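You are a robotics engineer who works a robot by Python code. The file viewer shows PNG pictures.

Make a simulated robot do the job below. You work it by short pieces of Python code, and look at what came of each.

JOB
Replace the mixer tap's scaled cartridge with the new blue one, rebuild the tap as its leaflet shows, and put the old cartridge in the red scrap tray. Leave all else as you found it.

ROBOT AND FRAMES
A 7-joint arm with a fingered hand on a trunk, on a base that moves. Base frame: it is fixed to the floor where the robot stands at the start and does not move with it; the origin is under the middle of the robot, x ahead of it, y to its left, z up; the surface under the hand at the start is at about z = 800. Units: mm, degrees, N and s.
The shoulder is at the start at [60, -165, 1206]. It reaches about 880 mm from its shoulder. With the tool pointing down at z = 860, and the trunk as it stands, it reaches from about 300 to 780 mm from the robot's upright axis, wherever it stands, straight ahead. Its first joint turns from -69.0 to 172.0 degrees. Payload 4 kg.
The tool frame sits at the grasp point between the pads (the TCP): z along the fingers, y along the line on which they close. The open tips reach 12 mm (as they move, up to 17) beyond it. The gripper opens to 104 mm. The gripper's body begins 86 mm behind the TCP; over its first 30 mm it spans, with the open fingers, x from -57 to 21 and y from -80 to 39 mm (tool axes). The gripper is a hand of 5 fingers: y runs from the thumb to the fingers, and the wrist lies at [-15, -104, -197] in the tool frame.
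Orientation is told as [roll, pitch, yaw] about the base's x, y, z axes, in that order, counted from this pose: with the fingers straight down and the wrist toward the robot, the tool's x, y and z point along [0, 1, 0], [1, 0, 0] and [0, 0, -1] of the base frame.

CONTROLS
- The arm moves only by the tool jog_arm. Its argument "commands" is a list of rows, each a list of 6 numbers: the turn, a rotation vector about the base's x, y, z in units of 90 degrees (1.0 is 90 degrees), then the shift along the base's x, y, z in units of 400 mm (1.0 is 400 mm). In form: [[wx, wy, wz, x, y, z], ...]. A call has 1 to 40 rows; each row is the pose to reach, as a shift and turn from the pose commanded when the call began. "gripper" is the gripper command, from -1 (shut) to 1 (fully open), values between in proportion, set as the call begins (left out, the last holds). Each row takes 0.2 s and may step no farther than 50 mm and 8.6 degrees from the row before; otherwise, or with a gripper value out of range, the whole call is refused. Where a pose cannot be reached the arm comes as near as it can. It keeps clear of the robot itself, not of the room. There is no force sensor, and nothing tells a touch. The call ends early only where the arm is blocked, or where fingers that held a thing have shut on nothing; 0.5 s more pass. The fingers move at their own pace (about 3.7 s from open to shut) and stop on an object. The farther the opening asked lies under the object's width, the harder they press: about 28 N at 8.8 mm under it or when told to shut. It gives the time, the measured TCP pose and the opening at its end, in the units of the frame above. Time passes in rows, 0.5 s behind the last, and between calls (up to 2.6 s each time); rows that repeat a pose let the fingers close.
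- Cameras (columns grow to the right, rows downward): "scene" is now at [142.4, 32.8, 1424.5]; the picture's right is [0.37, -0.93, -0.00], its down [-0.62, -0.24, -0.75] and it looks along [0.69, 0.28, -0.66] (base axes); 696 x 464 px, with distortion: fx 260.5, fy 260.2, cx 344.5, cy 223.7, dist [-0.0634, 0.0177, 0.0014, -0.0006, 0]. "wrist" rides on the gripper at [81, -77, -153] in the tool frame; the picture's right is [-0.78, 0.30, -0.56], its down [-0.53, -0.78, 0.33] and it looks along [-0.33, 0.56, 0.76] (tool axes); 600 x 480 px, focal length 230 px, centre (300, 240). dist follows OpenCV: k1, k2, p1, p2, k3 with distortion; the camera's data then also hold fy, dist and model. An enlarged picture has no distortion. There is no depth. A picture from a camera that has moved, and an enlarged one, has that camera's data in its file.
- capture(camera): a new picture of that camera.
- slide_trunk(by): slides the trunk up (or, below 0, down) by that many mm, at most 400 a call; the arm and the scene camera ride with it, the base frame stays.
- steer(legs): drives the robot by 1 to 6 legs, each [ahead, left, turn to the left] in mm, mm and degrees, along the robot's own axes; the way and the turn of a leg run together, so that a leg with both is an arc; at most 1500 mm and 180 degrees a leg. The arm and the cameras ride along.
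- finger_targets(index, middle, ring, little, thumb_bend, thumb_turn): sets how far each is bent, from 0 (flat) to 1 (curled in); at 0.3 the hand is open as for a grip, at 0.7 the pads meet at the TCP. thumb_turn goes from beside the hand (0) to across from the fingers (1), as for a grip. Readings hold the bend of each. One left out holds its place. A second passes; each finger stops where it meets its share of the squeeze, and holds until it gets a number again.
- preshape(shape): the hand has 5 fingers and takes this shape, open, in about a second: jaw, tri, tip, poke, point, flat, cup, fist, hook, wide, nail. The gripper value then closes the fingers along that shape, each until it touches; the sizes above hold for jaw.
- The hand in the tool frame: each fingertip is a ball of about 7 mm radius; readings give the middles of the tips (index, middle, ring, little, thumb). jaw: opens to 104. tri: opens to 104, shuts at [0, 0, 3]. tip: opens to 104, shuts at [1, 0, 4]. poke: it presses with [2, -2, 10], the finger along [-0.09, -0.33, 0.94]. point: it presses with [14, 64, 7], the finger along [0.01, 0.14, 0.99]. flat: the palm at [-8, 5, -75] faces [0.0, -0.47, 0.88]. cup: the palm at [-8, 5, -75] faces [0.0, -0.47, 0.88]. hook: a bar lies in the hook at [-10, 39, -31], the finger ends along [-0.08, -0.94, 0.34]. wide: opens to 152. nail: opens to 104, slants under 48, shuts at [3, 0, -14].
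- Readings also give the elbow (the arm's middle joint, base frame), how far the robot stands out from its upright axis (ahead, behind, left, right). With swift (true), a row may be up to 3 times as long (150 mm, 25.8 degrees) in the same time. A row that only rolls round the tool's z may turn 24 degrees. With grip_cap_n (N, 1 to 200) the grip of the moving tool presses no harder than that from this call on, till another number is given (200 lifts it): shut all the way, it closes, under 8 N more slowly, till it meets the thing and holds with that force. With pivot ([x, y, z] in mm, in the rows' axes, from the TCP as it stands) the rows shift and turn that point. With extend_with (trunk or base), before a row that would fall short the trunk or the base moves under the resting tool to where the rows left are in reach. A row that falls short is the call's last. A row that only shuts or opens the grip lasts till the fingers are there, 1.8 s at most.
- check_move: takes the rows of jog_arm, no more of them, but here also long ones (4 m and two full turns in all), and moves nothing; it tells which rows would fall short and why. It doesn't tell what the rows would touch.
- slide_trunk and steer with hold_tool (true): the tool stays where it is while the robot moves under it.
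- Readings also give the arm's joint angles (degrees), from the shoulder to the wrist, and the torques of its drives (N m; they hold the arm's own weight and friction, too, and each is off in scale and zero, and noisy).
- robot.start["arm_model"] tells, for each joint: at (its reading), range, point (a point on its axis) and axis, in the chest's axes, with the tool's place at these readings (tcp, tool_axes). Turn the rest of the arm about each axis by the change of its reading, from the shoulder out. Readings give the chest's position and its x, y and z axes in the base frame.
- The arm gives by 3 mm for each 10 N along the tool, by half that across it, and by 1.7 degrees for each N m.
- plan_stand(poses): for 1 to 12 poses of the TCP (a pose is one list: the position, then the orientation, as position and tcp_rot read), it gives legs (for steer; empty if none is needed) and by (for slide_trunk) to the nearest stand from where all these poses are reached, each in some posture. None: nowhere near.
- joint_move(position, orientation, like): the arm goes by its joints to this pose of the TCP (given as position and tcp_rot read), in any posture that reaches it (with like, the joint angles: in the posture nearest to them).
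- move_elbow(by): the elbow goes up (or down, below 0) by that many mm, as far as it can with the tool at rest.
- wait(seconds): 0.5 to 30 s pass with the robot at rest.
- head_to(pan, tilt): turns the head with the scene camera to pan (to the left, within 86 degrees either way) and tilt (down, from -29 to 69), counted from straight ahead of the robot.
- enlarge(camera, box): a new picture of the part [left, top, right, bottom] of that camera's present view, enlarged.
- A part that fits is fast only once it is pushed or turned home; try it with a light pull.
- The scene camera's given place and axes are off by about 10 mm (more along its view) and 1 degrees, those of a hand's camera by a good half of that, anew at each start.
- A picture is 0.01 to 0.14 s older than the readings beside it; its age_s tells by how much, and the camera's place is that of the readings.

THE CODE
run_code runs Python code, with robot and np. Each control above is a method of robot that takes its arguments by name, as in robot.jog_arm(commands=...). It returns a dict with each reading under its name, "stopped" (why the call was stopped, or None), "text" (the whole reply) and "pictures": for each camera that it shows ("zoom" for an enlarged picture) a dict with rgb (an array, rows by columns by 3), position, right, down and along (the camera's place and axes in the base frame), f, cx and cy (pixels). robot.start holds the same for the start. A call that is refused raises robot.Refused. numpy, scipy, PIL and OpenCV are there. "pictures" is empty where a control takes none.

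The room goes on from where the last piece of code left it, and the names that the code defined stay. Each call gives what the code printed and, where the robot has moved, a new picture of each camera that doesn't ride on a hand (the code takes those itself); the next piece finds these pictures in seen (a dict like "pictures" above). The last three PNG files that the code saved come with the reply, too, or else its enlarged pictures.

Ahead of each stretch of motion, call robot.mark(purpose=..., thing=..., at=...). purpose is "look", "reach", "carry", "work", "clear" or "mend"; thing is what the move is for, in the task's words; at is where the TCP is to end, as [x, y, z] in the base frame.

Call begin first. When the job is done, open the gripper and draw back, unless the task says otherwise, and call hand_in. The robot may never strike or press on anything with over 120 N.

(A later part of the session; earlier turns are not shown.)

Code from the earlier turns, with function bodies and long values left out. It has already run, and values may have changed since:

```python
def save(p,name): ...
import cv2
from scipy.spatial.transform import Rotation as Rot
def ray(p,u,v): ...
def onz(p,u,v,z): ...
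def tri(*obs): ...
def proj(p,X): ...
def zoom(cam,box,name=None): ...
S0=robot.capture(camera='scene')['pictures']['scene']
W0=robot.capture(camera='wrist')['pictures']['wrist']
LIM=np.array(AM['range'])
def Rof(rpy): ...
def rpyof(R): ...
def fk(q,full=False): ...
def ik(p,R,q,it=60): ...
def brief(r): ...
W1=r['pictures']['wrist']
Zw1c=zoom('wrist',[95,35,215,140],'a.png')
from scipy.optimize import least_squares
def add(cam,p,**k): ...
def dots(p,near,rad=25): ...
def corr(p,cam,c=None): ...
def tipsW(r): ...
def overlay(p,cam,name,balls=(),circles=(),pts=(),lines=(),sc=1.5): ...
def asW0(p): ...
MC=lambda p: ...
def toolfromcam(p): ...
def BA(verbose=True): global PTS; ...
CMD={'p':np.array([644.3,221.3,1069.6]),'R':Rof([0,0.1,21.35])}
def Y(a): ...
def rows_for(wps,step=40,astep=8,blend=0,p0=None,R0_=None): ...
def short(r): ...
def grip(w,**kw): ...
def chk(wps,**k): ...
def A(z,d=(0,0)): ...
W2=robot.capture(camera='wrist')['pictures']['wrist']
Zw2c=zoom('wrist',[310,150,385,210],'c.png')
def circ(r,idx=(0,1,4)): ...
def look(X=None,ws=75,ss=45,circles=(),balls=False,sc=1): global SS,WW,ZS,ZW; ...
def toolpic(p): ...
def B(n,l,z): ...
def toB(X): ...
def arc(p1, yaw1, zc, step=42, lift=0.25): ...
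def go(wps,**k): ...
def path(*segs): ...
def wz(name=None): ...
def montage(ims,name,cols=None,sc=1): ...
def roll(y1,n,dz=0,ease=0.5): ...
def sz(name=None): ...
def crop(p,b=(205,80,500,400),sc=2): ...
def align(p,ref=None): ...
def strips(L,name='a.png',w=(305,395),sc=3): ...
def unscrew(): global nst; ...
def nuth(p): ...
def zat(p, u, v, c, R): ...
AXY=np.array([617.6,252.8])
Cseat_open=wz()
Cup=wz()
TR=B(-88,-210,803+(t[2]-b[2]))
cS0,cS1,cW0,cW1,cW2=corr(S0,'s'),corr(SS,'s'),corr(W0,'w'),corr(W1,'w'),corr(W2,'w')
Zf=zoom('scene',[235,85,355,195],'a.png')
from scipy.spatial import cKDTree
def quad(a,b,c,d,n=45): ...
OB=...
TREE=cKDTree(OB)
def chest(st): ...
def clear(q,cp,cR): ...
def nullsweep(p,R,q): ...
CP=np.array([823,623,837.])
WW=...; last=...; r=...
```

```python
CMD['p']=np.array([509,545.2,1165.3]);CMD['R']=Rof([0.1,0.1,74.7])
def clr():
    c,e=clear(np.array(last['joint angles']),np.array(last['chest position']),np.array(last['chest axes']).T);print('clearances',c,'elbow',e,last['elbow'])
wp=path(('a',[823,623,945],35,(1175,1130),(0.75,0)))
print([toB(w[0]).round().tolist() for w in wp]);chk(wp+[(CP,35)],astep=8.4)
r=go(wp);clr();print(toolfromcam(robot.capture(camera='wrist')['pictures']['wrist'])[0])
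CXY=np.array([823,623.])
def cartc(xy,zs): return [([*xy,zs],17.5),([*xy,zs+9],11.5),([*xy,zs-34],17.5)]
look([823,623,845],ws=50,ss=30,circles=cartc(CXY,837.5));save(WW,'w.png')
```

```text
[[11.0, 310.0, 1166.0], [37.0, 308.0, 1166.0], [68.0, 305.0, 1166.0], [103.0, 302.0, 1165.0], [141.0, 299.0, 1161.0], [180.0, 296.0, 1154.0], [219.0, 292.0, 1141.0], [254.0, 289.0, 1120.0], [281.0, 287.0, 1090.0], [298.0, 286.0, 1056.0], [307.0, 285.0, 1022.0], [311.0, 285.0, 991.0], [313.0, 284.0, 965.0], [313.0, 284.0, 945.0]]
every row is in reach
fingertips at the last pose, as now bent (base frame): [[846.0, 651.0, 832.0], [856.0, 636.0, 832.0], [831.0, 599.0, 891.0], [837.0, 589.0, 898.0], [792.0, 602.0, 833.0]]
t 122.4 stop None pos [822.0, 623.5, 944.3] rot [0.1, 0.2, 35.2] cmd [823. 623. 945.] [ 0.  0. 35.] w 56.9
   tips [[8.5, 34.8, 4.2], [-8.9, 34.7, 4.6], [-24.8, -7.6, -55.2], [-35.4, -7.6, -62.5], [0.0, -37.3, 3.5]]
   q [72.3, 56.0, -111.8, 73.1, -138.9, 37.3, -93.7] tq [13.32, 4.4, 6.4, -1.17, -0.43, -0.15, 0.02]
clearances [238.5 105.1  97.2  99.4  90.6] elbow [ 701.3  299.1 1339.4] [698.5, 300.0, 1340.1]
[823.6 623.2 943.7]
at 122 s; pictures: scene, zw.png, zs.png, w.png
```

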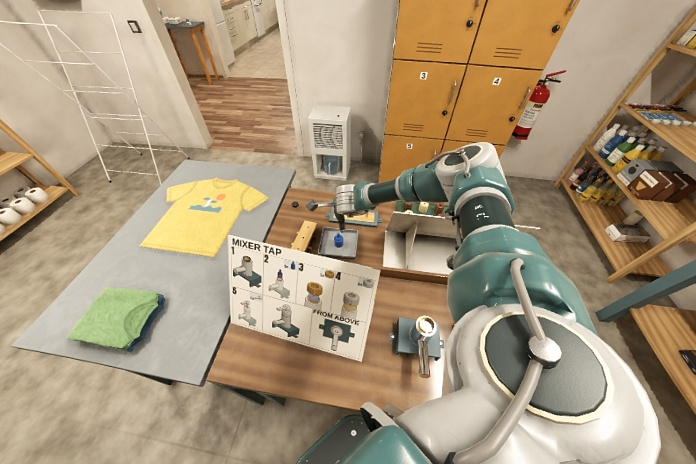

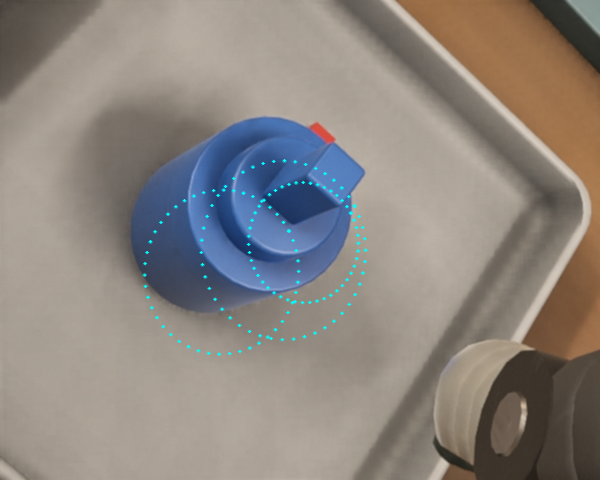

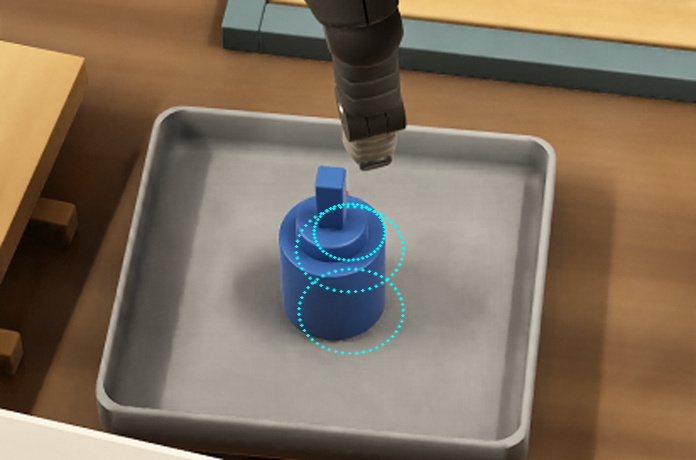

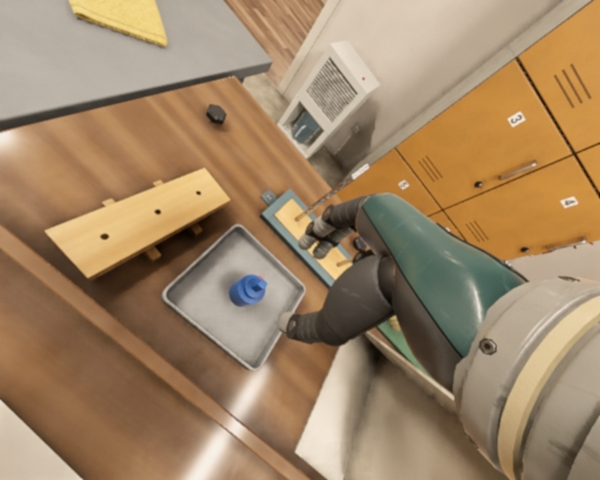

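```python
X,e=tri((corr(ZW,'w'),335.5,173),(corr(ZS,'s'),331,175),(corr(Zw1c,'w'),302,145),(corr(Zw2c,'w'),349.5,191));print(X,e)
a,b=onz(corr(ZW,'w'),335.5,173,870),onz(corr(ZW,'w'),270.5,204,837);print(a,b,onz(corr(ZS,'s'),331,175,870))
P=np.array([onz(corr(ZW,'w'),*x,870) for x in[(333,142),(365,172),(339,205),(306,174)]]);print([round(np.degrees(np.arctan2(*(P[(i+1)%4]-P[i])[1::-1]))) for i in range(4)],onz(corr(ZW,'w'),326,128,834))
CXY=(a[:2]+b[:2])/2
robot.mark(purpose='reach',thing='new blue cartridge',at=[*map(float,CXY),836])
r=go([([*CXY,895],35,26),([*CXY,850],35,23),([*CXY,836.5],35,14)],w=52);clr()
look([*CXY,840],ws=75,ss=30,circles=cartc(CXY,837));P=wz();montage([Cseat_open,P],'a.png')
```

```text
[829.  632.  863.8] [1.9 0.5 1.4 0.9]
[823.8 632.7 870. ] [824.7 632.1 837. ] [824.4 630.  870. ]
[-69, -161, 110, 19] [845.  639.9 834. ]
t 124.4 stop None pos [823.5, 632.7, 834.4] rot [0.0, 0.2, 35.2] cmd [824.2 632.4 836.5] [ 0.  0. 35.] w 51.0
   tips [[8.6, 33.5, 3.5], [-9.3, 32.9, 3.7], [-24.8, -7.6, -55.2], [-37.0, -7.8, -62.1], [-0.3, -33.9, 2.7]]
   q [58.6, 41.6, -110.5, 48.0, -140.1, 24.6, -90.5] tq [13.59, 7.26, 4.24, -1.58, -0.37, -0.07, 0.08]
clearances [144.3  62.8  96.3  60.4 102.3] elbow [ 659.5  351.9 1263.9] [657.7, 351.4, 1263.9]
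at 124 s; pictures: scene, zw.png, zs.png, a.png
```

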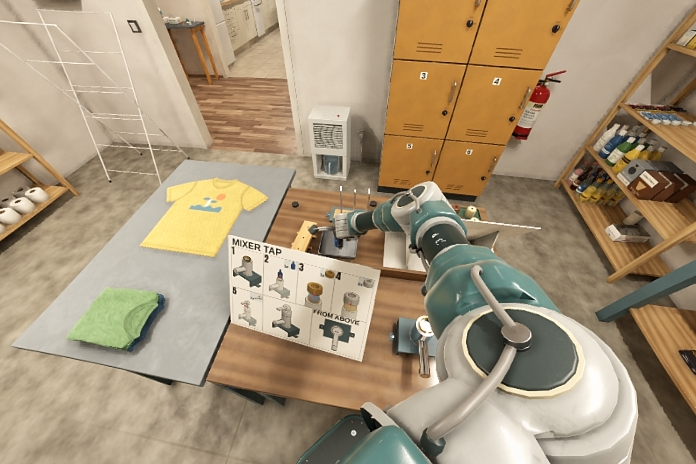

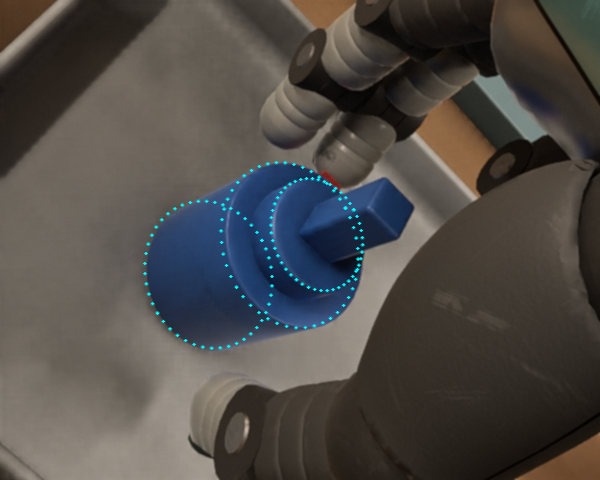

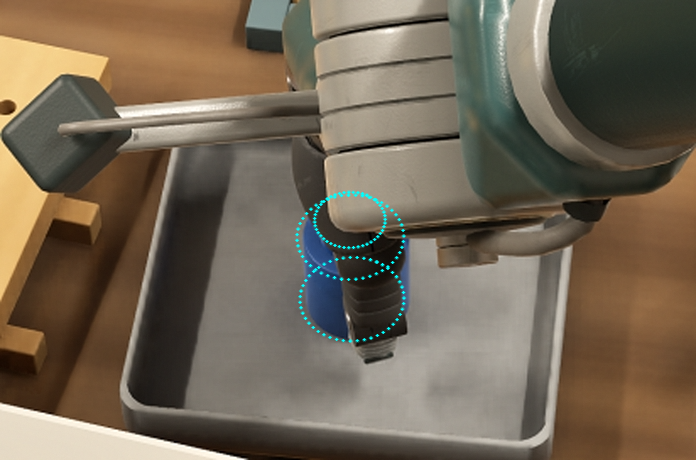

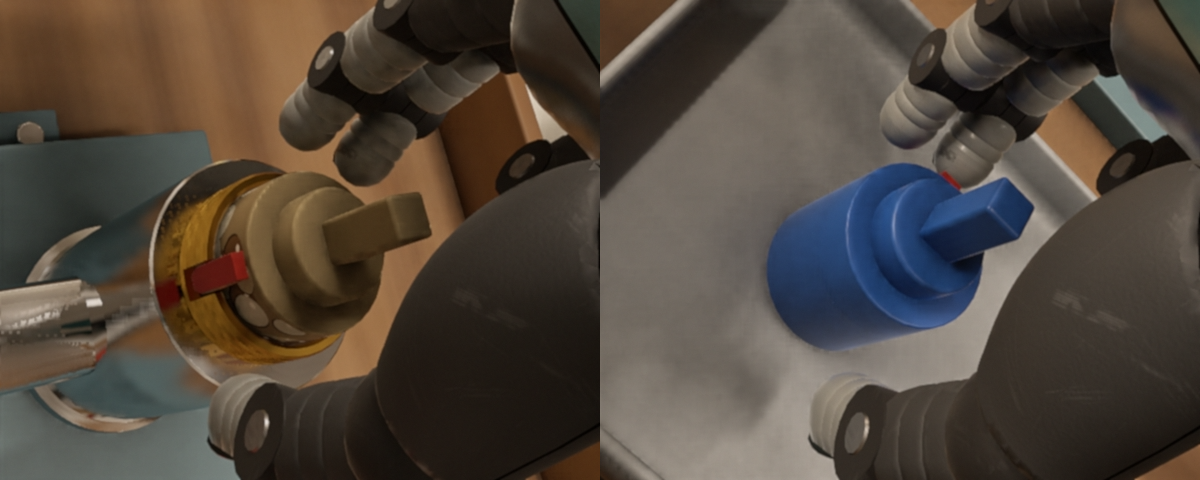

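```python
CXY=CXY+[0.0,0.7]
r=go([([*CXY,836.5],20)],w=46);clr();Bopen=wz()
r=grip(0);circ(r);Bg=wz()
robot.mark(purpose='carry',thing='new blue cartridge',at=A(948))
r=go([([*CXY,850],20,7),([*CXY,950],20,34)]);circ(r);Bup=wz();montage([Bopen,Bg,Bup,Cup],'a.png',cols=2)
for yaw in(-161,-100,-40):
    rows,_,_=rows_for([(B(280,250,1130),10),(B(150,120,1150),(yaw+20)/2),(A(1130),yaw),(A(947),yaw)],step=60,astep=15)
    print(yaw,len(rows),robot.check_move(commands=rows)['text'])
```

```text
t 125.4 stop None pos [822.6, 633.2, 835.4] rot [0.3, 0.4, 19.9] cmd [824.2 633.1 836.5] [ 0.  0. 20.] w 46.1
   tips [[9.2, 29.0, 3.9], [-9.2, 30.0, 4.3], [-24.8, -7.6, -55.2], [-35.8, -8.3, -61.9], [0.1, -30.6, 3.2]]
   q [58.0, 38.8, -107.5, 46.6, -138.6, 36.0, -81.1] tq [13.24, 6.44, 5.07, -2.28, -0.48, -0.02, 0.08]
clearances [133.8  54.   87.2  56.6 111.2] elbow [ 650.2  364.4 1257. ] [648.3, 367.6, 1255.6]
t 127.3 stop None pos [822.6, 633.1, 835.3] rot [0.3, 0.3, 20.2] cmd [824.2 633.1 836.5] [ 0.  0. 20.] w 24.4
   tips [[9.3, 17.5, 4.2], [-8.9, 18.1, 4.5], [-24.9, -6.9, -61.6], [-36.3, -7.8, -67.0], [0.4, -24.3, 3.3]]
   q [58.0, 38.8, -107.5, 46.6, -138.6, 36.0, -81.1] tq [14.47, 6.83, 4.26, -1.5, -0.46, 0.05, 0.16]
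   centre tool [-0.5 -2.3  4. ] R 22.0 world [820.6 631.9 831.3]
t 128.8 stop None pos [824.5, 632.7, 949.5] rot [0.3, 0.4, 20.1] cmd [824.2 633.1 950. ] [ 0.  0. 20.] w 24.6
   tips [[8.4, 16.7, 4.2], [-8.9, 18.1, 4.5], [-25.3, -3.6, -66.3], [-37.0, -6.0, -70.7], [0.4, -24.3, 3.3]]
   q [72.2, 52.4, -109.1, 71.2, -136.9, 49.2, -83.5] tq [13.24, 4.19, 7.09, -1.09, -0.55, -0.07, 0.12]
   centre tool [-1.9 -2.6  4. ] R 21.8 world [822.7 630.1 945.5]
-161 21 would fall short: row 17 (row 17: joint 4, 6 at its end (1 is at the shoulder); short by 22.0 mm and 263.0 degrees; another posture of the arm reaches the last pose; with extend_with the robot looks for a place from which the rows are in reach)
fingertips at the last pose, as now bent (base frame): [[604.0, 239.0, 942.0], [597.0, 256.0, 942.0], [612.0, 278.0, 1012.0], [610.0, 290.0, 1017.0], [640.0, 261.0, 943.0]]
-100 16 would fall short: row 11, 12 (row 11: joint 6 at its end (1 is at the shoulder); short by 39.0 mm and 13.0 degrees; another posture of the arm reaches the last pose; with extend_with the robot looks for a place from which the rows are in reach)
fingertips at the last pose, as now bent (base frame): [[623.0, 235.0, 942.0], [605.0, 237.0, 942.0], [593.0, 261.0, 1012.0], [582.0, 265.0, 1017.0], [621.0, 277.0, 943.0]]
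-40 16 would fall short: row 11, 12, 13, 14 (row 11: joint 4 at its end (1 is at the shoulder); short by 47.0 mm and 7.0 degrees; another posture of the arm reaches the last pose; with extend_with the robot looks for a place from which the rows are in reach)
fingertips at the last pose, as now bent (base frame): [[636.0, 249.0, 942.0], [625.0, 235.0, 942.0], [598.0, 236.0, 1012.0], [589.0, 228.0, 1017.0], [599.0, 269.0, 943.0]]
at 129 s; pictures: scene, a.png
```

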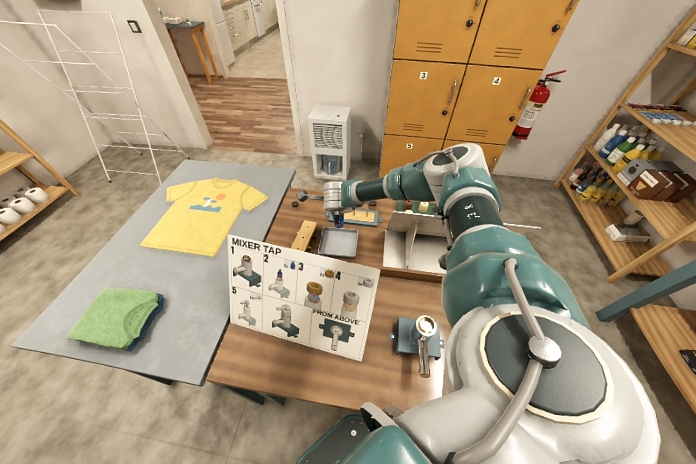

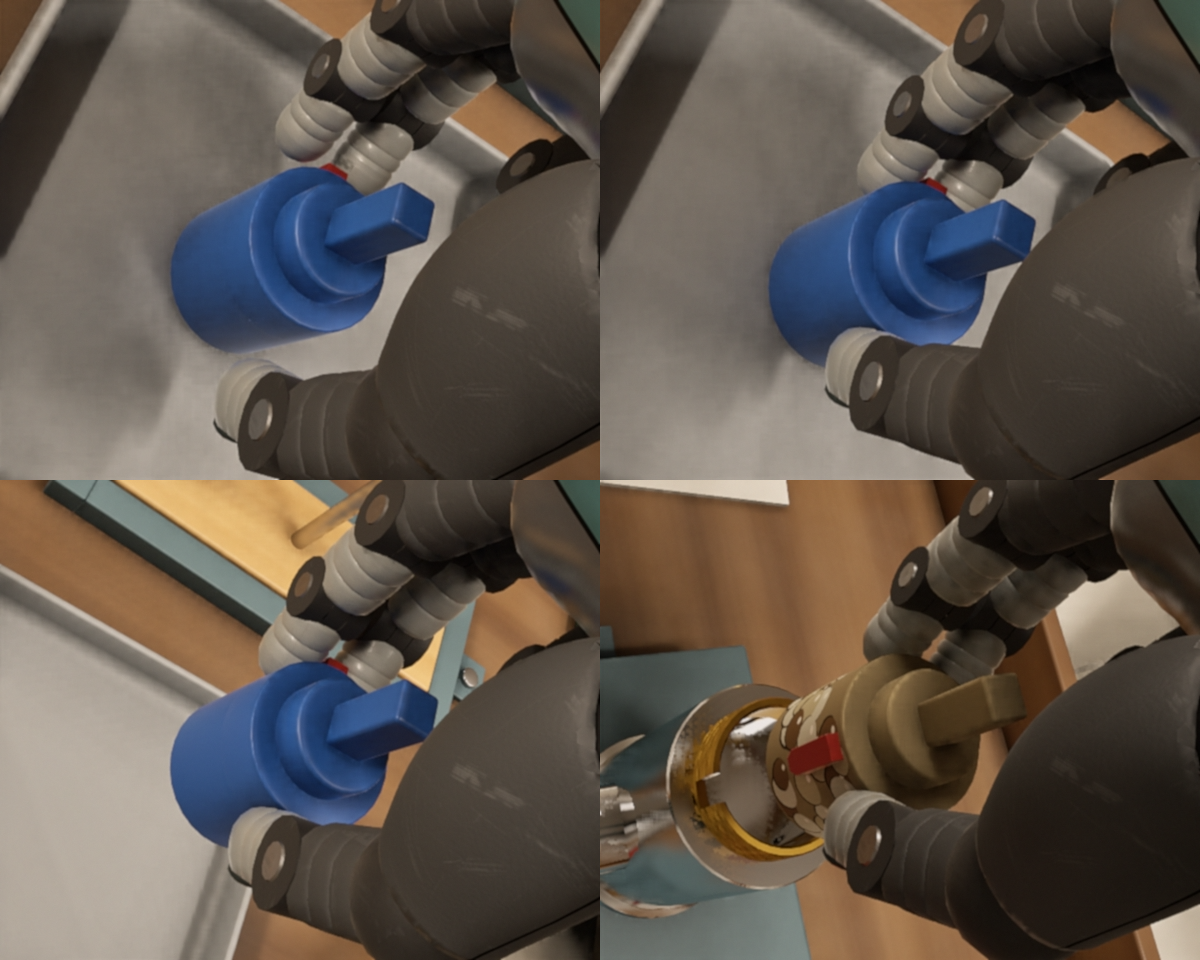

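```python
wp=path(('a',B(185,105,1185),10,(1130,1185),(0,0.5)));print([toB(w[0]).round().tolist() for w in wp])
rows,_,_=rows_for(wp,astep=8.4);t=robot.check_move(commands=rows)['text'];print(t)
if 'every row' in t:
    r=go(wp);clr()
    r=robot.steer(legs=[[-170,-136,-44]],hold_tool=True);brief(r);last=r;clr();print(r['text'][:200])
    robot.head_to(pan=8,tilt=52);montage([Bup,wz()],'a.png')
```

```text
[[317.0, 293.0, 969.0], [316.0, 291.0, 995.0], [313.0, 287.0, 1026.0], [307.0, 279.0, 1059.0], [297.0, 265.0, 1092.0], [284.0, 245.0, 1123.0], [266.0, 221.0, 1148.0], [247.0, 194.0, 1165.0], [228.0, 167.0, 1176.0], [211.0, 142.0, 1182.0], [196.0, 121.0, 1184.0], [185.0, 105.0, 1185.0]]
every row is in reach
fingertips at the last pose, as now bent (base frame): [[774.0, 424.0, 1180.0], [778.0, 407.0, 1180.0], [760.0, 387.0, 1250.0], [760.0, 375.0, 1255.0], [735.0, 408.0, 1181.0]]
t 131.9 stop None pos [758.7, 412.5, 1185.2] rot [0.2, 0.1, 10.0] cmd [ 759.6  411.9 1185. ] [ 0.  0. 10.] w 24.7
   tips [[8.4, 16.7, 4.2], [-8.9, 18.1, 4.5], [-25.3, -3.6, -66.3], [-37.0, -6.0, -70.7], [0.4, -24.3, 3.3]]
   q [91.7, 99.9, -96.2, 129.7, -130.2, 84.9, -91.2] tq [5.11, -1.46, 8.06, -0.49, -0.8, -0.02, 0.07]
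clearances [367.2 274.9 228.7 150.6 244.7] elbow [ 668.4   57.1 1403.8] [666.2, 62.3, 1405.5]
stopped None
time_s 138.6
position [757.4, 418.5, 1185.1]
tcp_rot [0.1, 0.2, 10.6]
width 24.4
bend [0.62, 0.62, 1.0, 1.0, 0.56, 1.0]
fingertips [[8.4, 16.7, 4.2], [-10.7, 17.8, 3.3], [-25.3, -3.6, -66.3], [-37.0, -6.0, -70.7], [0.4, -24.3, 3.3]]
joint angles [90.8, -2.8, -96.9, 57.2, -122.0, 74.8, -101.3]
joint torques [17.9, 0.52, 6.9, -0.77, -0.95, -0.23, 0.16]
robot x, y, heading [173.2, 33.9, 22.9]
chest position [179.3, 35.2, 1411.6]
clearances [418.3 273.7 227.5 149.4 243.5] elbow [ 592.7   71.7 1413.6] [591.6, 66.8, 1414.1]
time_s: 138.6
position: [757.4, 418.5, 1185.1]
tcp_rot: [0.1, 0.2, 10.6]
width: 24.4
shape: tri
bend: [0.62, 0.62, 1.0, 1.0, 0.56, 1.0]
fingertips: [[8.4, 16.7, 4.2], [-10.7, 17.8, 3.3], [-25.3, -3.6,
at 140 s; pictures: scene, a.png
```

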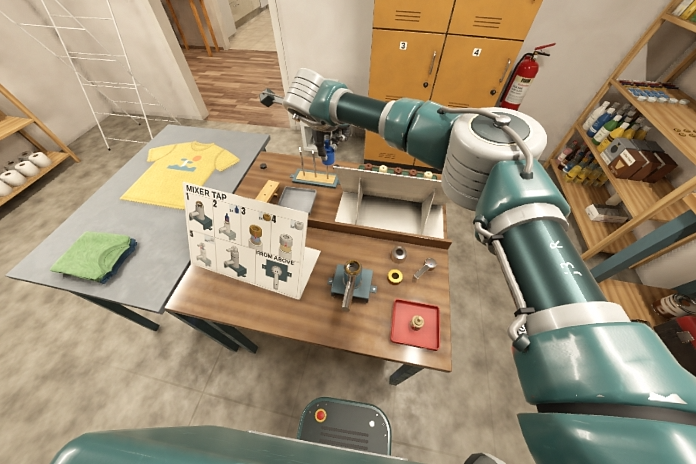

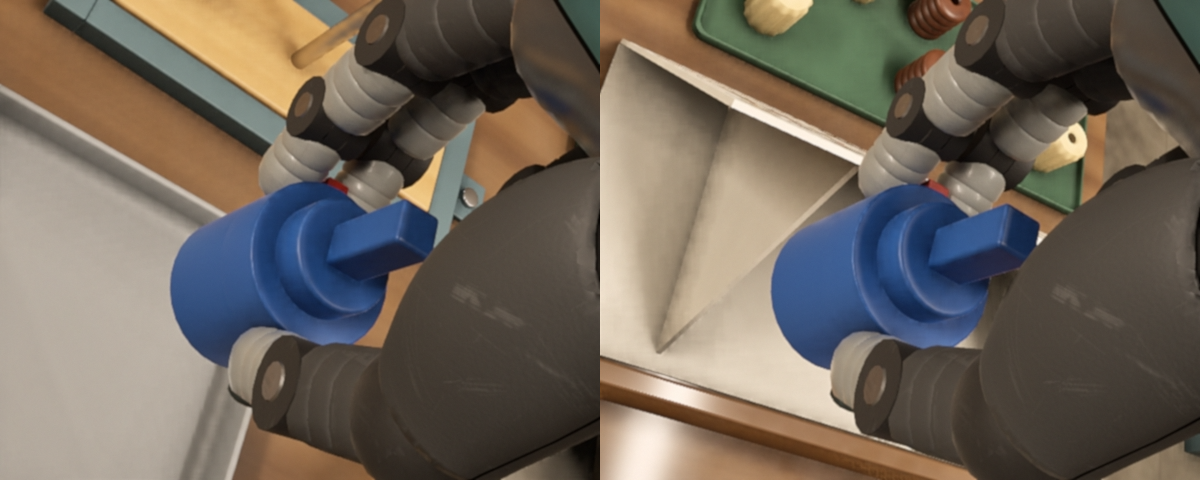

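```python
pc,Rc=toolfromcam(robot.capture(camera='wrist')['pictures']['wrist']);print(pc,rpyof(Rc))
CMD['p']=(pc+last['position'])/2;CMD['R']=Rof([0.1,0.1,10.5])
wp=path(('a',A(1190),-24,(1187,1189),(0.33,0.33)))
rows,_,_=rows_for(wp,astep=8.4);t=robot.check_move(commands=rows)['text'];print(t)
if 'every row' in t:
    r=go(wp);r=robot.slide_trunk(by=-200);last=r;CMD['p']=CMD['p']-[0,0,200];short(r);clr()
    look(A(960),ss=33,circles=[(A(936),20.5),(A(925),27)]);print(toolfromcam(WW)[0],rpyof(toolfromcam(WW)[1]),r['chest position'])
```

```text
[ 757.8  416.6 1184.9] [-0.   0.1 10.5]
every row is in reach
fingertips at the last pose, as now bent (base frame): [[637.0, 254.0, 1186.0], [630.0, 236.0, 1186.0], [604.0, 231.0, 1256.0], [597.0, 221.0, 1261.0], [595.0, 261.0, 1187.0]]
t 141.9 stop None pos [615.6, 252.3, 1191.9] rot [-0.1, -0.1, -23.8] cmd [ 617.6  252.8 1190. ] [  0.   0. -24.] w 22.4
   tips [[8.4, 16.7, 4.2], [-8.4, 18.5, 4.4], [-25.3, -3.6, -66.3], [-37.0, -6.0, -70.7], [-0.5, -24.3, 3.8]]
   q [100.7, 11.5, -104.8, 105.0, -107.6, 103.3, -41.9] tq [13.65, 0.5, 8.62, -1.61, -0.54, 0.76, 0.07]
t 144.8 stop None pos [616.7, 252.7, 992.1] rot [-0.2, 0.1, -23.8] cmd [617.6 252.8 990. ] [  0.   0. -24.] w 23.6
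   tips [[7.5, 18.1, 4.5], [-7.8, 17.6, 3.8], [-25.3, -3.6, -66.3], [-37.0, -6.0, -70.7], [-0.2, -23.8, 2.8]]
   q [100.7, 11.5, -104.6, 104.8, -107.4, 103.4, -42.2] tq [14.16, -0.15, 7.25, -1.87, -0.72, 0.54, 0.11]
clearances [335.4 172.9 137.1 116.7  89.2] elbow [ 618.2  -11.2 1269.8] [619.8, -13.3, 1269.8]
[616.2 251.2 992.3] [ -0.3   0.  -23.8] [177.8, 33.4, 1212.1]
at 145 s; pictures: scene, zw.png, zs.png
```

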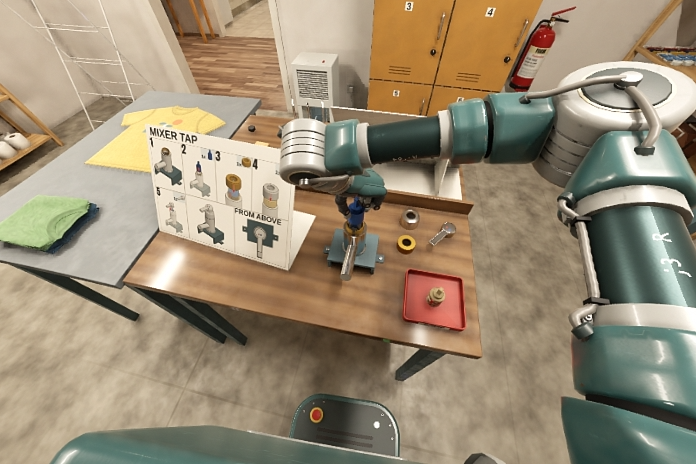

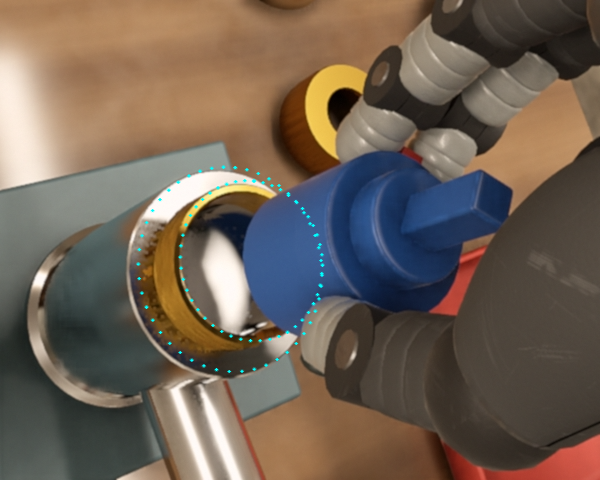

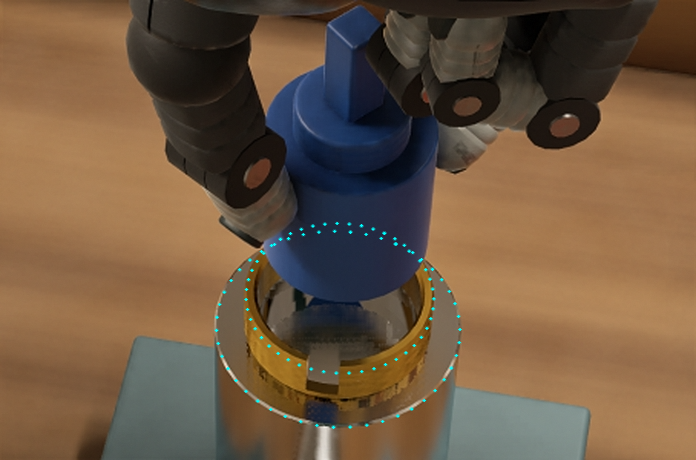

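```python
from scipy.ndimage import map_coordinates,gaussian_filter
def circ3(c,rad,a,n=(0,0,1)):
    n=np.array(n,float);n/=np.linalg.norm(n);e1=np.cross([0,1,0],n);e1/=np.linalg.norm(e1);e2=np.cross(n,e1)
    a=np.radians(np.array(a,float))[:,None];return np.array(c)+rad*(np.cos(a)*e1+np.sin(a)*e2)
def edgefit(model,x0,pics,ks=(8,5,3),prior=None,name=None):
    # model(x) -> list of (pic index, 3D polyline)
    G=[gaussian_filter(p['rgb'].astype(float),(1,1,0)) for p in pics];x=np.array(x0,float)
    for k in ks:
        E=[]
        for i,P in model(x):
            uv=proj(pics[i],P);t=np.gradient(uv,axis=0);nn=np.stack([t[:,1],-t[:,0]],1);nn/=np.linalg.norm(nn,axis=1)[:,None]
            s=np.arange(-k-1,k+1.01,.25);Q=uv[:,None]+s[None,:,None]*nn[:,None]
            V=np.stack([map_coordinates(G[i][...,c],[Q[...,1],Q[...,0]],order=1) for c in range(3)],-1)
            g=np.linalg.norm(V[:,8:]-V[:,:-8],axis=2);j=g.argmax(1);E.append((uv+s[4:-4][j][:,None]*nn,nn,np.minimum(1,g.max(1)/12)))
        def res(x):
            o=[((proj(pics[i],P)-e)*nn).sum(1)*w for (i,P),(e,nn,w) in zip(model(x),E)]
            if prior:o.append(prior(x))
            return np.concatenate(o)
        so=least_squares(res,x,loss='cauchy',f_scale=1.0);x=so.x
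    if name:
        ims=[p['rgb'].copy() for p in pics]
        for i,P in model(x):
            for w in proj(pics[i],P):cv2.circle(ims[i],tuple(int(round(v*8)) for v in w),6,(0,255,0),-1,cv2.LINE_AA,3)
        h=max(i.shape[0] for i in ims);montage([np.pad(i,((0,h-i.shape[0]),(0,0),(0,0))) for i in ims],name)
    return x,np.median(np.abs(so.fun))
look(A(962),ws=56,ss=30);pw,ps=corr(ZW,'w'),corr(ZS,'s')
def azi(p,c): d=p['position'][:2]-np.array(c)[:2];return np.degrees(np.arctan2(d[1],d[0]))
def near(p,c,half,n=30): return azi(p,c)+np.linspace(-half,half,n)
def fitbody(pics,name=None,half=100):
    m=lambda x:[(i,circ3(x[:3],x[3],near(p,AXY,half,40))) for i,p in enumerate(pics)]
    return edgefit(m,A(925)+[27],pics,name=name)
xb,e=fitbody([pw,ps],'a.png');print('body rim',xb.round(2).tolist(),e)
def cartmodel(pics):
    def m(x):
        n=np.array([x[3],x[4],1.]);n/=np.linalg.norm(n);c=x[:3];o=[]
        for i,p in enumerate(pics):
            o.append((i,circ3(c,x[5],near(p,c,80),n)))
            o.append((i,circ3(c+n*x[6],x[5],near(p,c,80)+180,n)))
            for sg in(-1,1):
                dd=np.linalg.norm(p['position'][:2]-c[:2]);b=circ3(c,x[5],[azi(p,c)+sg*np.degrees(np.arccos(17.5/dd))],n)[0]
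                o.append((i,b+np.linspace(2,30,12)[:,None]*n))
        return o
    return m
xc,e=edgefit(cartmodel([pw,ps]),[614,251.5,960,0,0,17.4,33],[pw,ps],ks=(14,8,4),name='b.png');print('cart',xc.round(3).tolist(),e)
```

```text
body rim [617.6, 252.93, 925.02, 27.26] 0.8017208843279768
cart [611.874, 252.139, 962.607, 0.066, -0.044, 17.843, 32.886] 1.1225655301942958
at 145 s; pictures: zs.png, a.png, b.png
```

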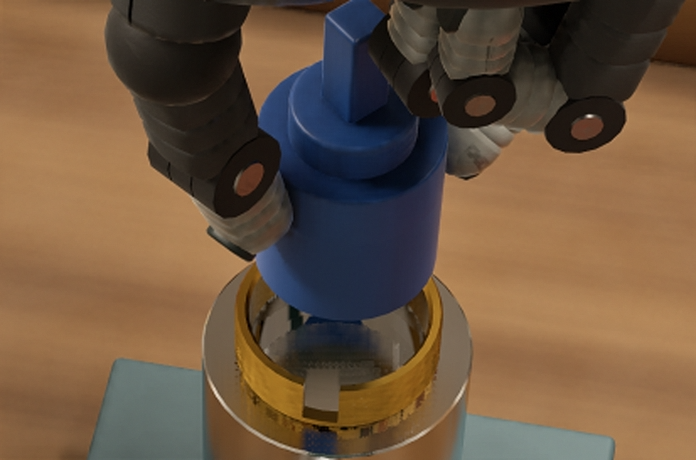

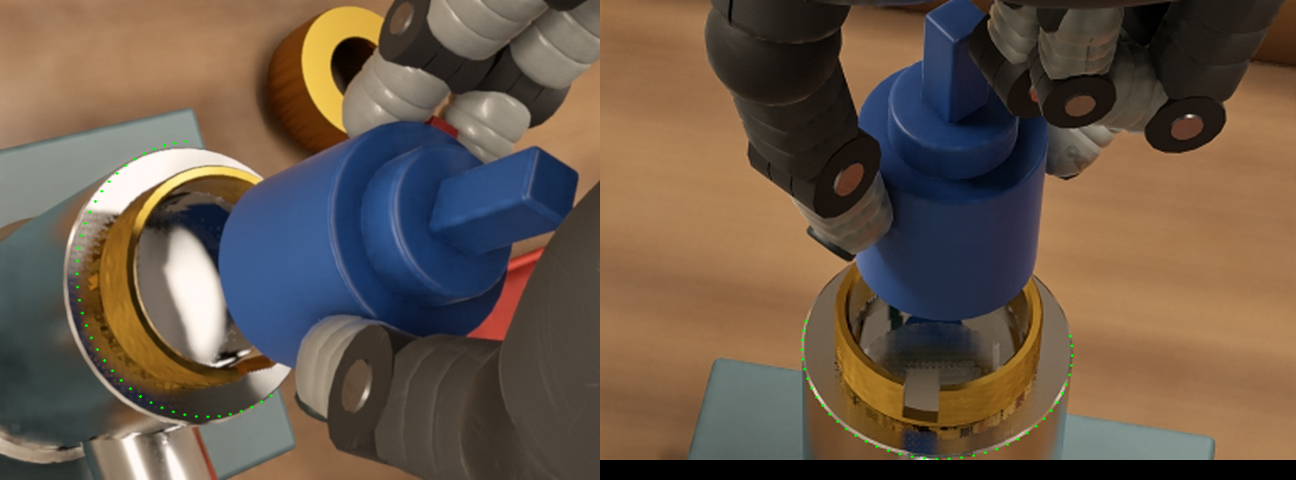

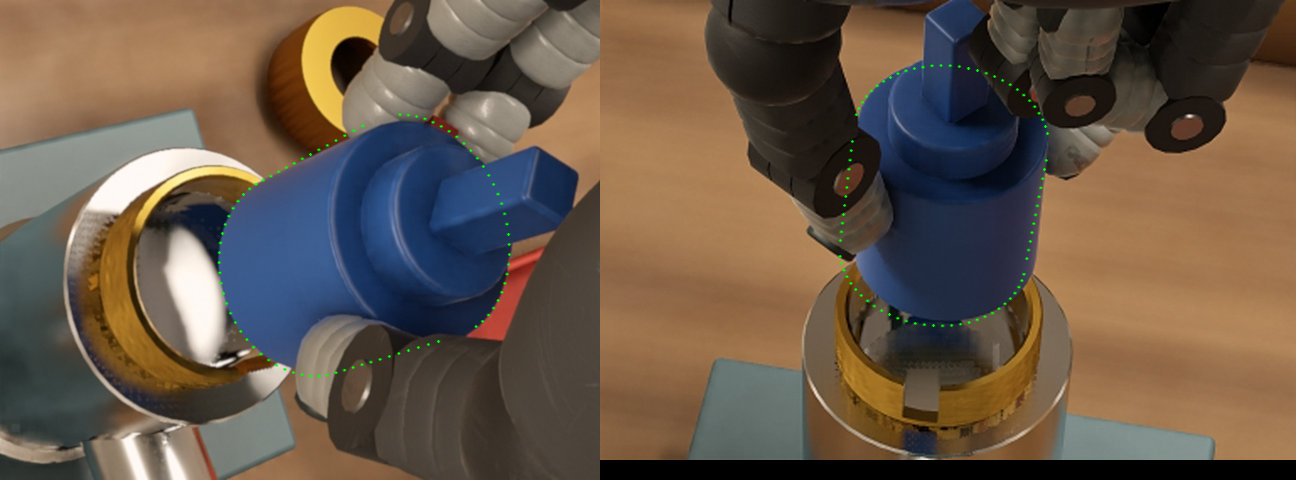

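```python
def shiftcam(p,d): q=dict(p);q['position']=p['position']-d[0]*p['right']-d[1]*p['down'];return q
def reg(p,px=(0,0),half=115,ks=(4,3),R=27.2,z=925):
    dist=(np.array(A(z))-p['position'])@p['along']
    m=lambda x:[(0,circ3(np.array(A(z))+x[0]*p['right']+x[1]*p['down'],R,near(p,AXY,half,60)))]
    x,e=edgefit(m,np.array(px)*dist/p['f'],[p],ks=ks);print('reg',x.round(2).tolist(),round(e,2));return shiftcam(p,x)
def blue(p):
    im=p['rgb'].astype(float);b=np.clip((im[...,2]-im[...,0])/(im[...,2]+im[...,0]+10)/0.25,0,1)*255;q=dict(p);q['rgb']=np.dstack([b]*3).astype(np.uint8);return q
def draw(pics,curves,name):
    ims=[p['rgb'].copy() for p in pics]
    for i,p in enumerate(pics):
        for P in curves:
            for w in proj(p,P):cv2.circle(ims[i],tuple(int(round(v*8)) for v in w),6,(0,255,0),-1,cv2.LINE_AA,3)
    h=max(i.shape[0] for i in ims);montage([np.pad(i,((0,h-i.shape[0]),(0,0),(0,0))) for i in ims],name)
FULL=np.arange(0,360,6)
rw,rs=reg(pw,(-12,7)),reg(ps,(0,0))
xc,e=edgefit(cartmodel([rw,rs]),[614,250.5,962,0,0,17.4,33],[blue(rw),blue(rs)],ks=(16,8,4,3),name='b.png');print('cart',np.round(xc,3).tolist(),e)
n=np.array([xc[3],xc[4],1]);st,e=tri((rw,550,189),(rs,354,18));print('stem top',st,e,(st-xc[:3])/66*57.3)
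draw([rw,rs],[circ3(A(925),27.2,FULL),circ3(A(936),20.5,FULL),circ3(A(936),18,FULL),circ3(xc[:3],xc[5],FULL,n),circ3(xc[:3]+n*xc[6],xc[5],FULL,n),circ3(xc[:3]+n*(xc[6]+8.5),11.5,FULL,n)],'a.png')
```

```text
reg [-1.97, 1.05] 0.51
reg [0.07, -0.12] 0.9
cart [613.302, 250.6, 962.488, 0.012, -0.008, 16.86, 35.915] 0.2725108150702251
stem top [ 612.9  250.8 1028.1] [0.2 0.2] [-0.3  0.1 56.9]
at 145 s; pictures: b.png, a.png
```

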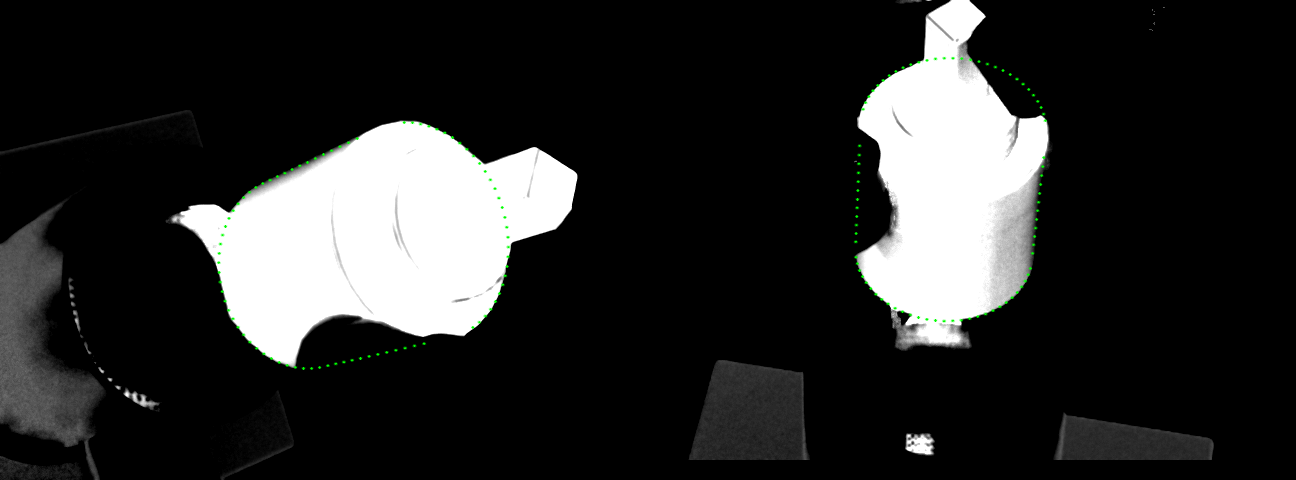

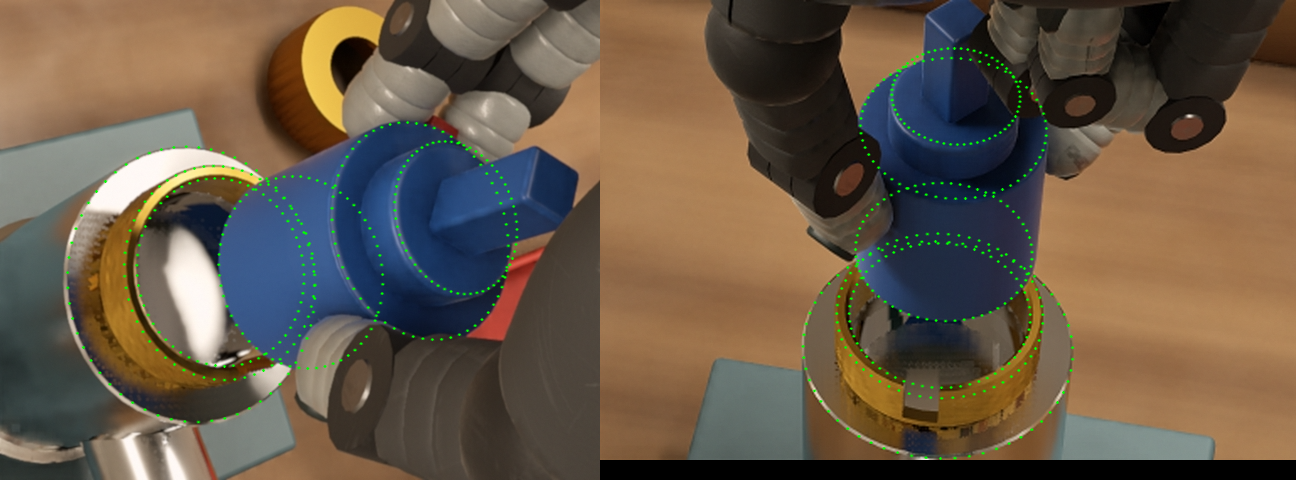

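```python
def rel(d,yaw=None,st=12): return (CMD['p']+np.array(d,float),float(rpyof(CMD['R'])[2]) if yaw is None else yaw,st)
r=go([rel([4.2,1.6,-21],-38,10)]);clr()
def coarse(p,R=27.2,z=925,K=22):
    G=gaussian_filter(p['rgb'].astype(float),(1.2,1.2,0));gx=np.gradient(G,axis=1);gy=np.gradient(G,axis=0)
    U=[];N=[]
    for P in(circ3(A(z),R,near(p,AXY,110,60)),circ3(A(z),20.3,near(p,AXY,85,20))):
        uv=proj(p,P);t=np.gradient(uv,axis=0);nn=np.stack([t[:,1],-t[:,0]],1);U.append(uv);N.append(nn/np.linalg.norm(nn,axis=1)[:,None])
    U=U[0];N=N[0];best=(-1,0,0)
    for dx in range(-K,K+1):
        for dy in range(-K,K+1):
            i=np.clip((U[:,0]+dx).round().astype(int),0,G.shape[1]-1);j=np.clip((U[:,1]+dy).round().astype(int),0,G.shape[0]-1)
            s=np.minimum(np.linalg.norm(gx[j,i]*N[:,:1]+gy[j,i]*N[:,1:],axis=1),10).sum()
            if s>best[0]:best=(s,dx,dy)
    return best[1:]
look(A(948),ws=60,ss=30);pw,ps=corr(ZW,'w'),corr(ZS,'s');print(coarse(pw),coarse(ps))
rw,rs=reg(pw,coarse(pw)),reg(ps,coarse(ps))
xc,e=edgefit(cartmodel([rw,rs]),A(941)+[0,0,17,35],[blue(rw),blue(rs)],ks=(16,8,4,3));print('cart',np.round(xc,3).tolist(),e)
n=np.array([xc[3],xc[4],1])
draw([rw,rs],[circ3(A(925),27.2,FULL),circ3(A(936),20.5,FULL),circ3(xc[:3],xc[5],FULL,n),circ3(xc[:3]+n*xc[6],xc[5],FULL,n)],'a.png')
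```

```text
t 146.6 stop None pos [620.0, 252.6, 968.8] rot [-0.2, 0.0, -38.0] cmd [621.8 254.4 969. ] [  0.   0. -38.] w 24.3
   tips [[9.9, 17.4, 4.3], [-7.8, 17.6, 3.8], [-25.3, -3.6, -66.3], [-37.0, -6.0, -70.7], [-1.9, -25.4, 3.0]]
   q [99.8, 7.3, -108.2, 97.5, -101.3, 104.3, -31.2] tq [14.11, 1.06, 7.27, -1.75, -0.58, 0.57, 0.12]
clearances [329.5 136.3 108.4 102.3  49.8] elbow [ 612.3   12.8 1263.6] [612.1, 11.2, 1261.1]
(-4, 7) (0, 1)
reg [-0.4, 1.41] 0.28
reg [-0.2, -0.62] 1.49
cart [617.684, 252.807, 933.091, 0.016, -0.035, 16.88, 41.468] 0.40598370673783835
at 147 s; pictures: scene, zw.png, zs.png, a.png
```

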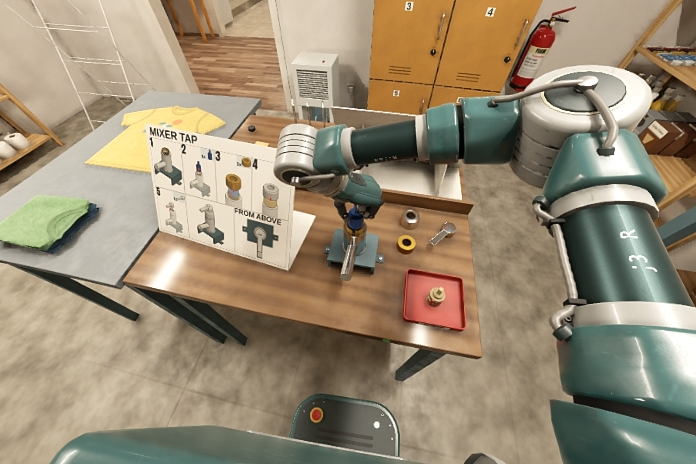

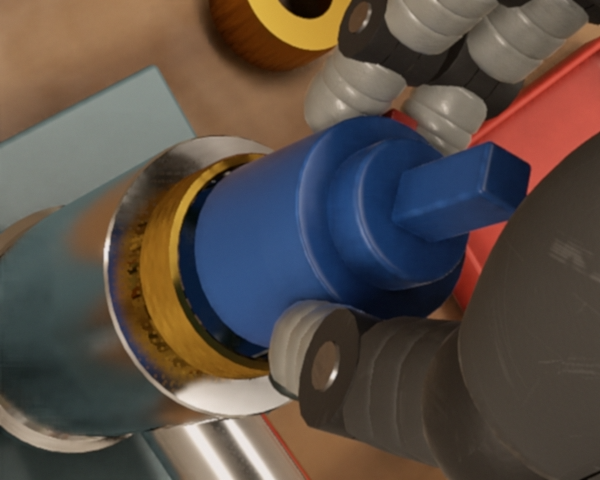

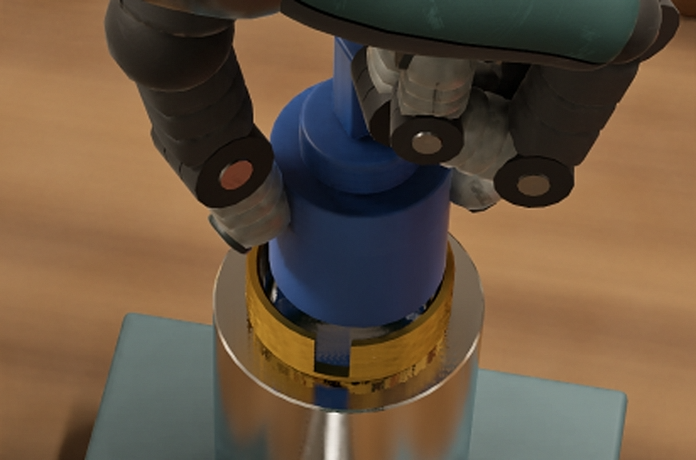

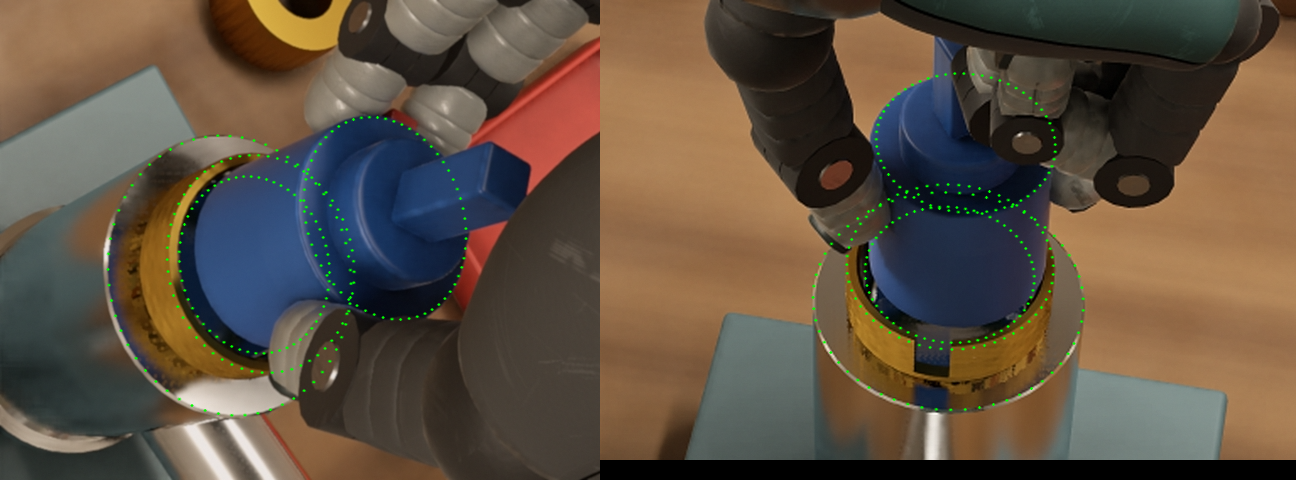

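```python
m=cartmodel([rw,rs]);m2=lambda x:[c for k,c in enumerate(m(np.r_[x,0.005,-0.005,16.86,35.9])) if k!=5]
xc,e=edgefit(m2,[617.5,251.5,940],[rw,rs],ks=(6,4,3),name='a.png');print(xc.round(2).tolist(),e,AXY-xc[:2])
```

```text
[618.77, 251.53, 937.67] 0.812827768257762 [-1.2  1.3]
at 147 s; pictures: a.png
```

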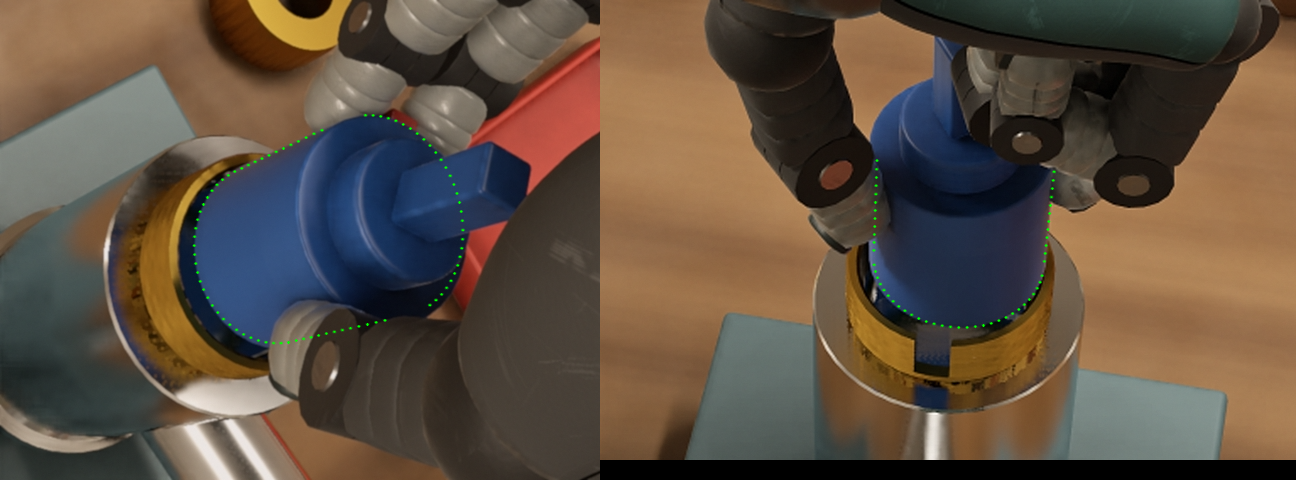

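```python
robot.mark(purpose='work',thing='new blue cartridge',at=A(951))
Bpre=wz()
r=go([rel([-1.0,1.1,0]),rel([-1.0,1.1,-8],st=2.7)]);P=wz();look(A(945),ws=60,ss=30);montage([Bpre,P],'a.png')
```

```text
t 147.9 stop None pos [620.1, 254.6, 962.7] rot [-0.2, -0.1, -38.0] cmd [620.8 255.5 961. ] [  0.   0. -38.] w 24.6
   tips [[9.0, 18.4, 3.5], [-9.2, 18.0, 3.2], [-25.3, -3.6, -66.3], [-37.0, -6.0, -70.7], [0.9, -23.4, 3.0]]
   q [99.1, 6.9, -108.6, 97.2, -101.8, 103.9, -30.7] tq [13.86, 0.17, 7.26, -0.99, -0.47, 0.53, 0.1]
at 148 s; pictures: scene, zw.png, zs.png, a.png
```

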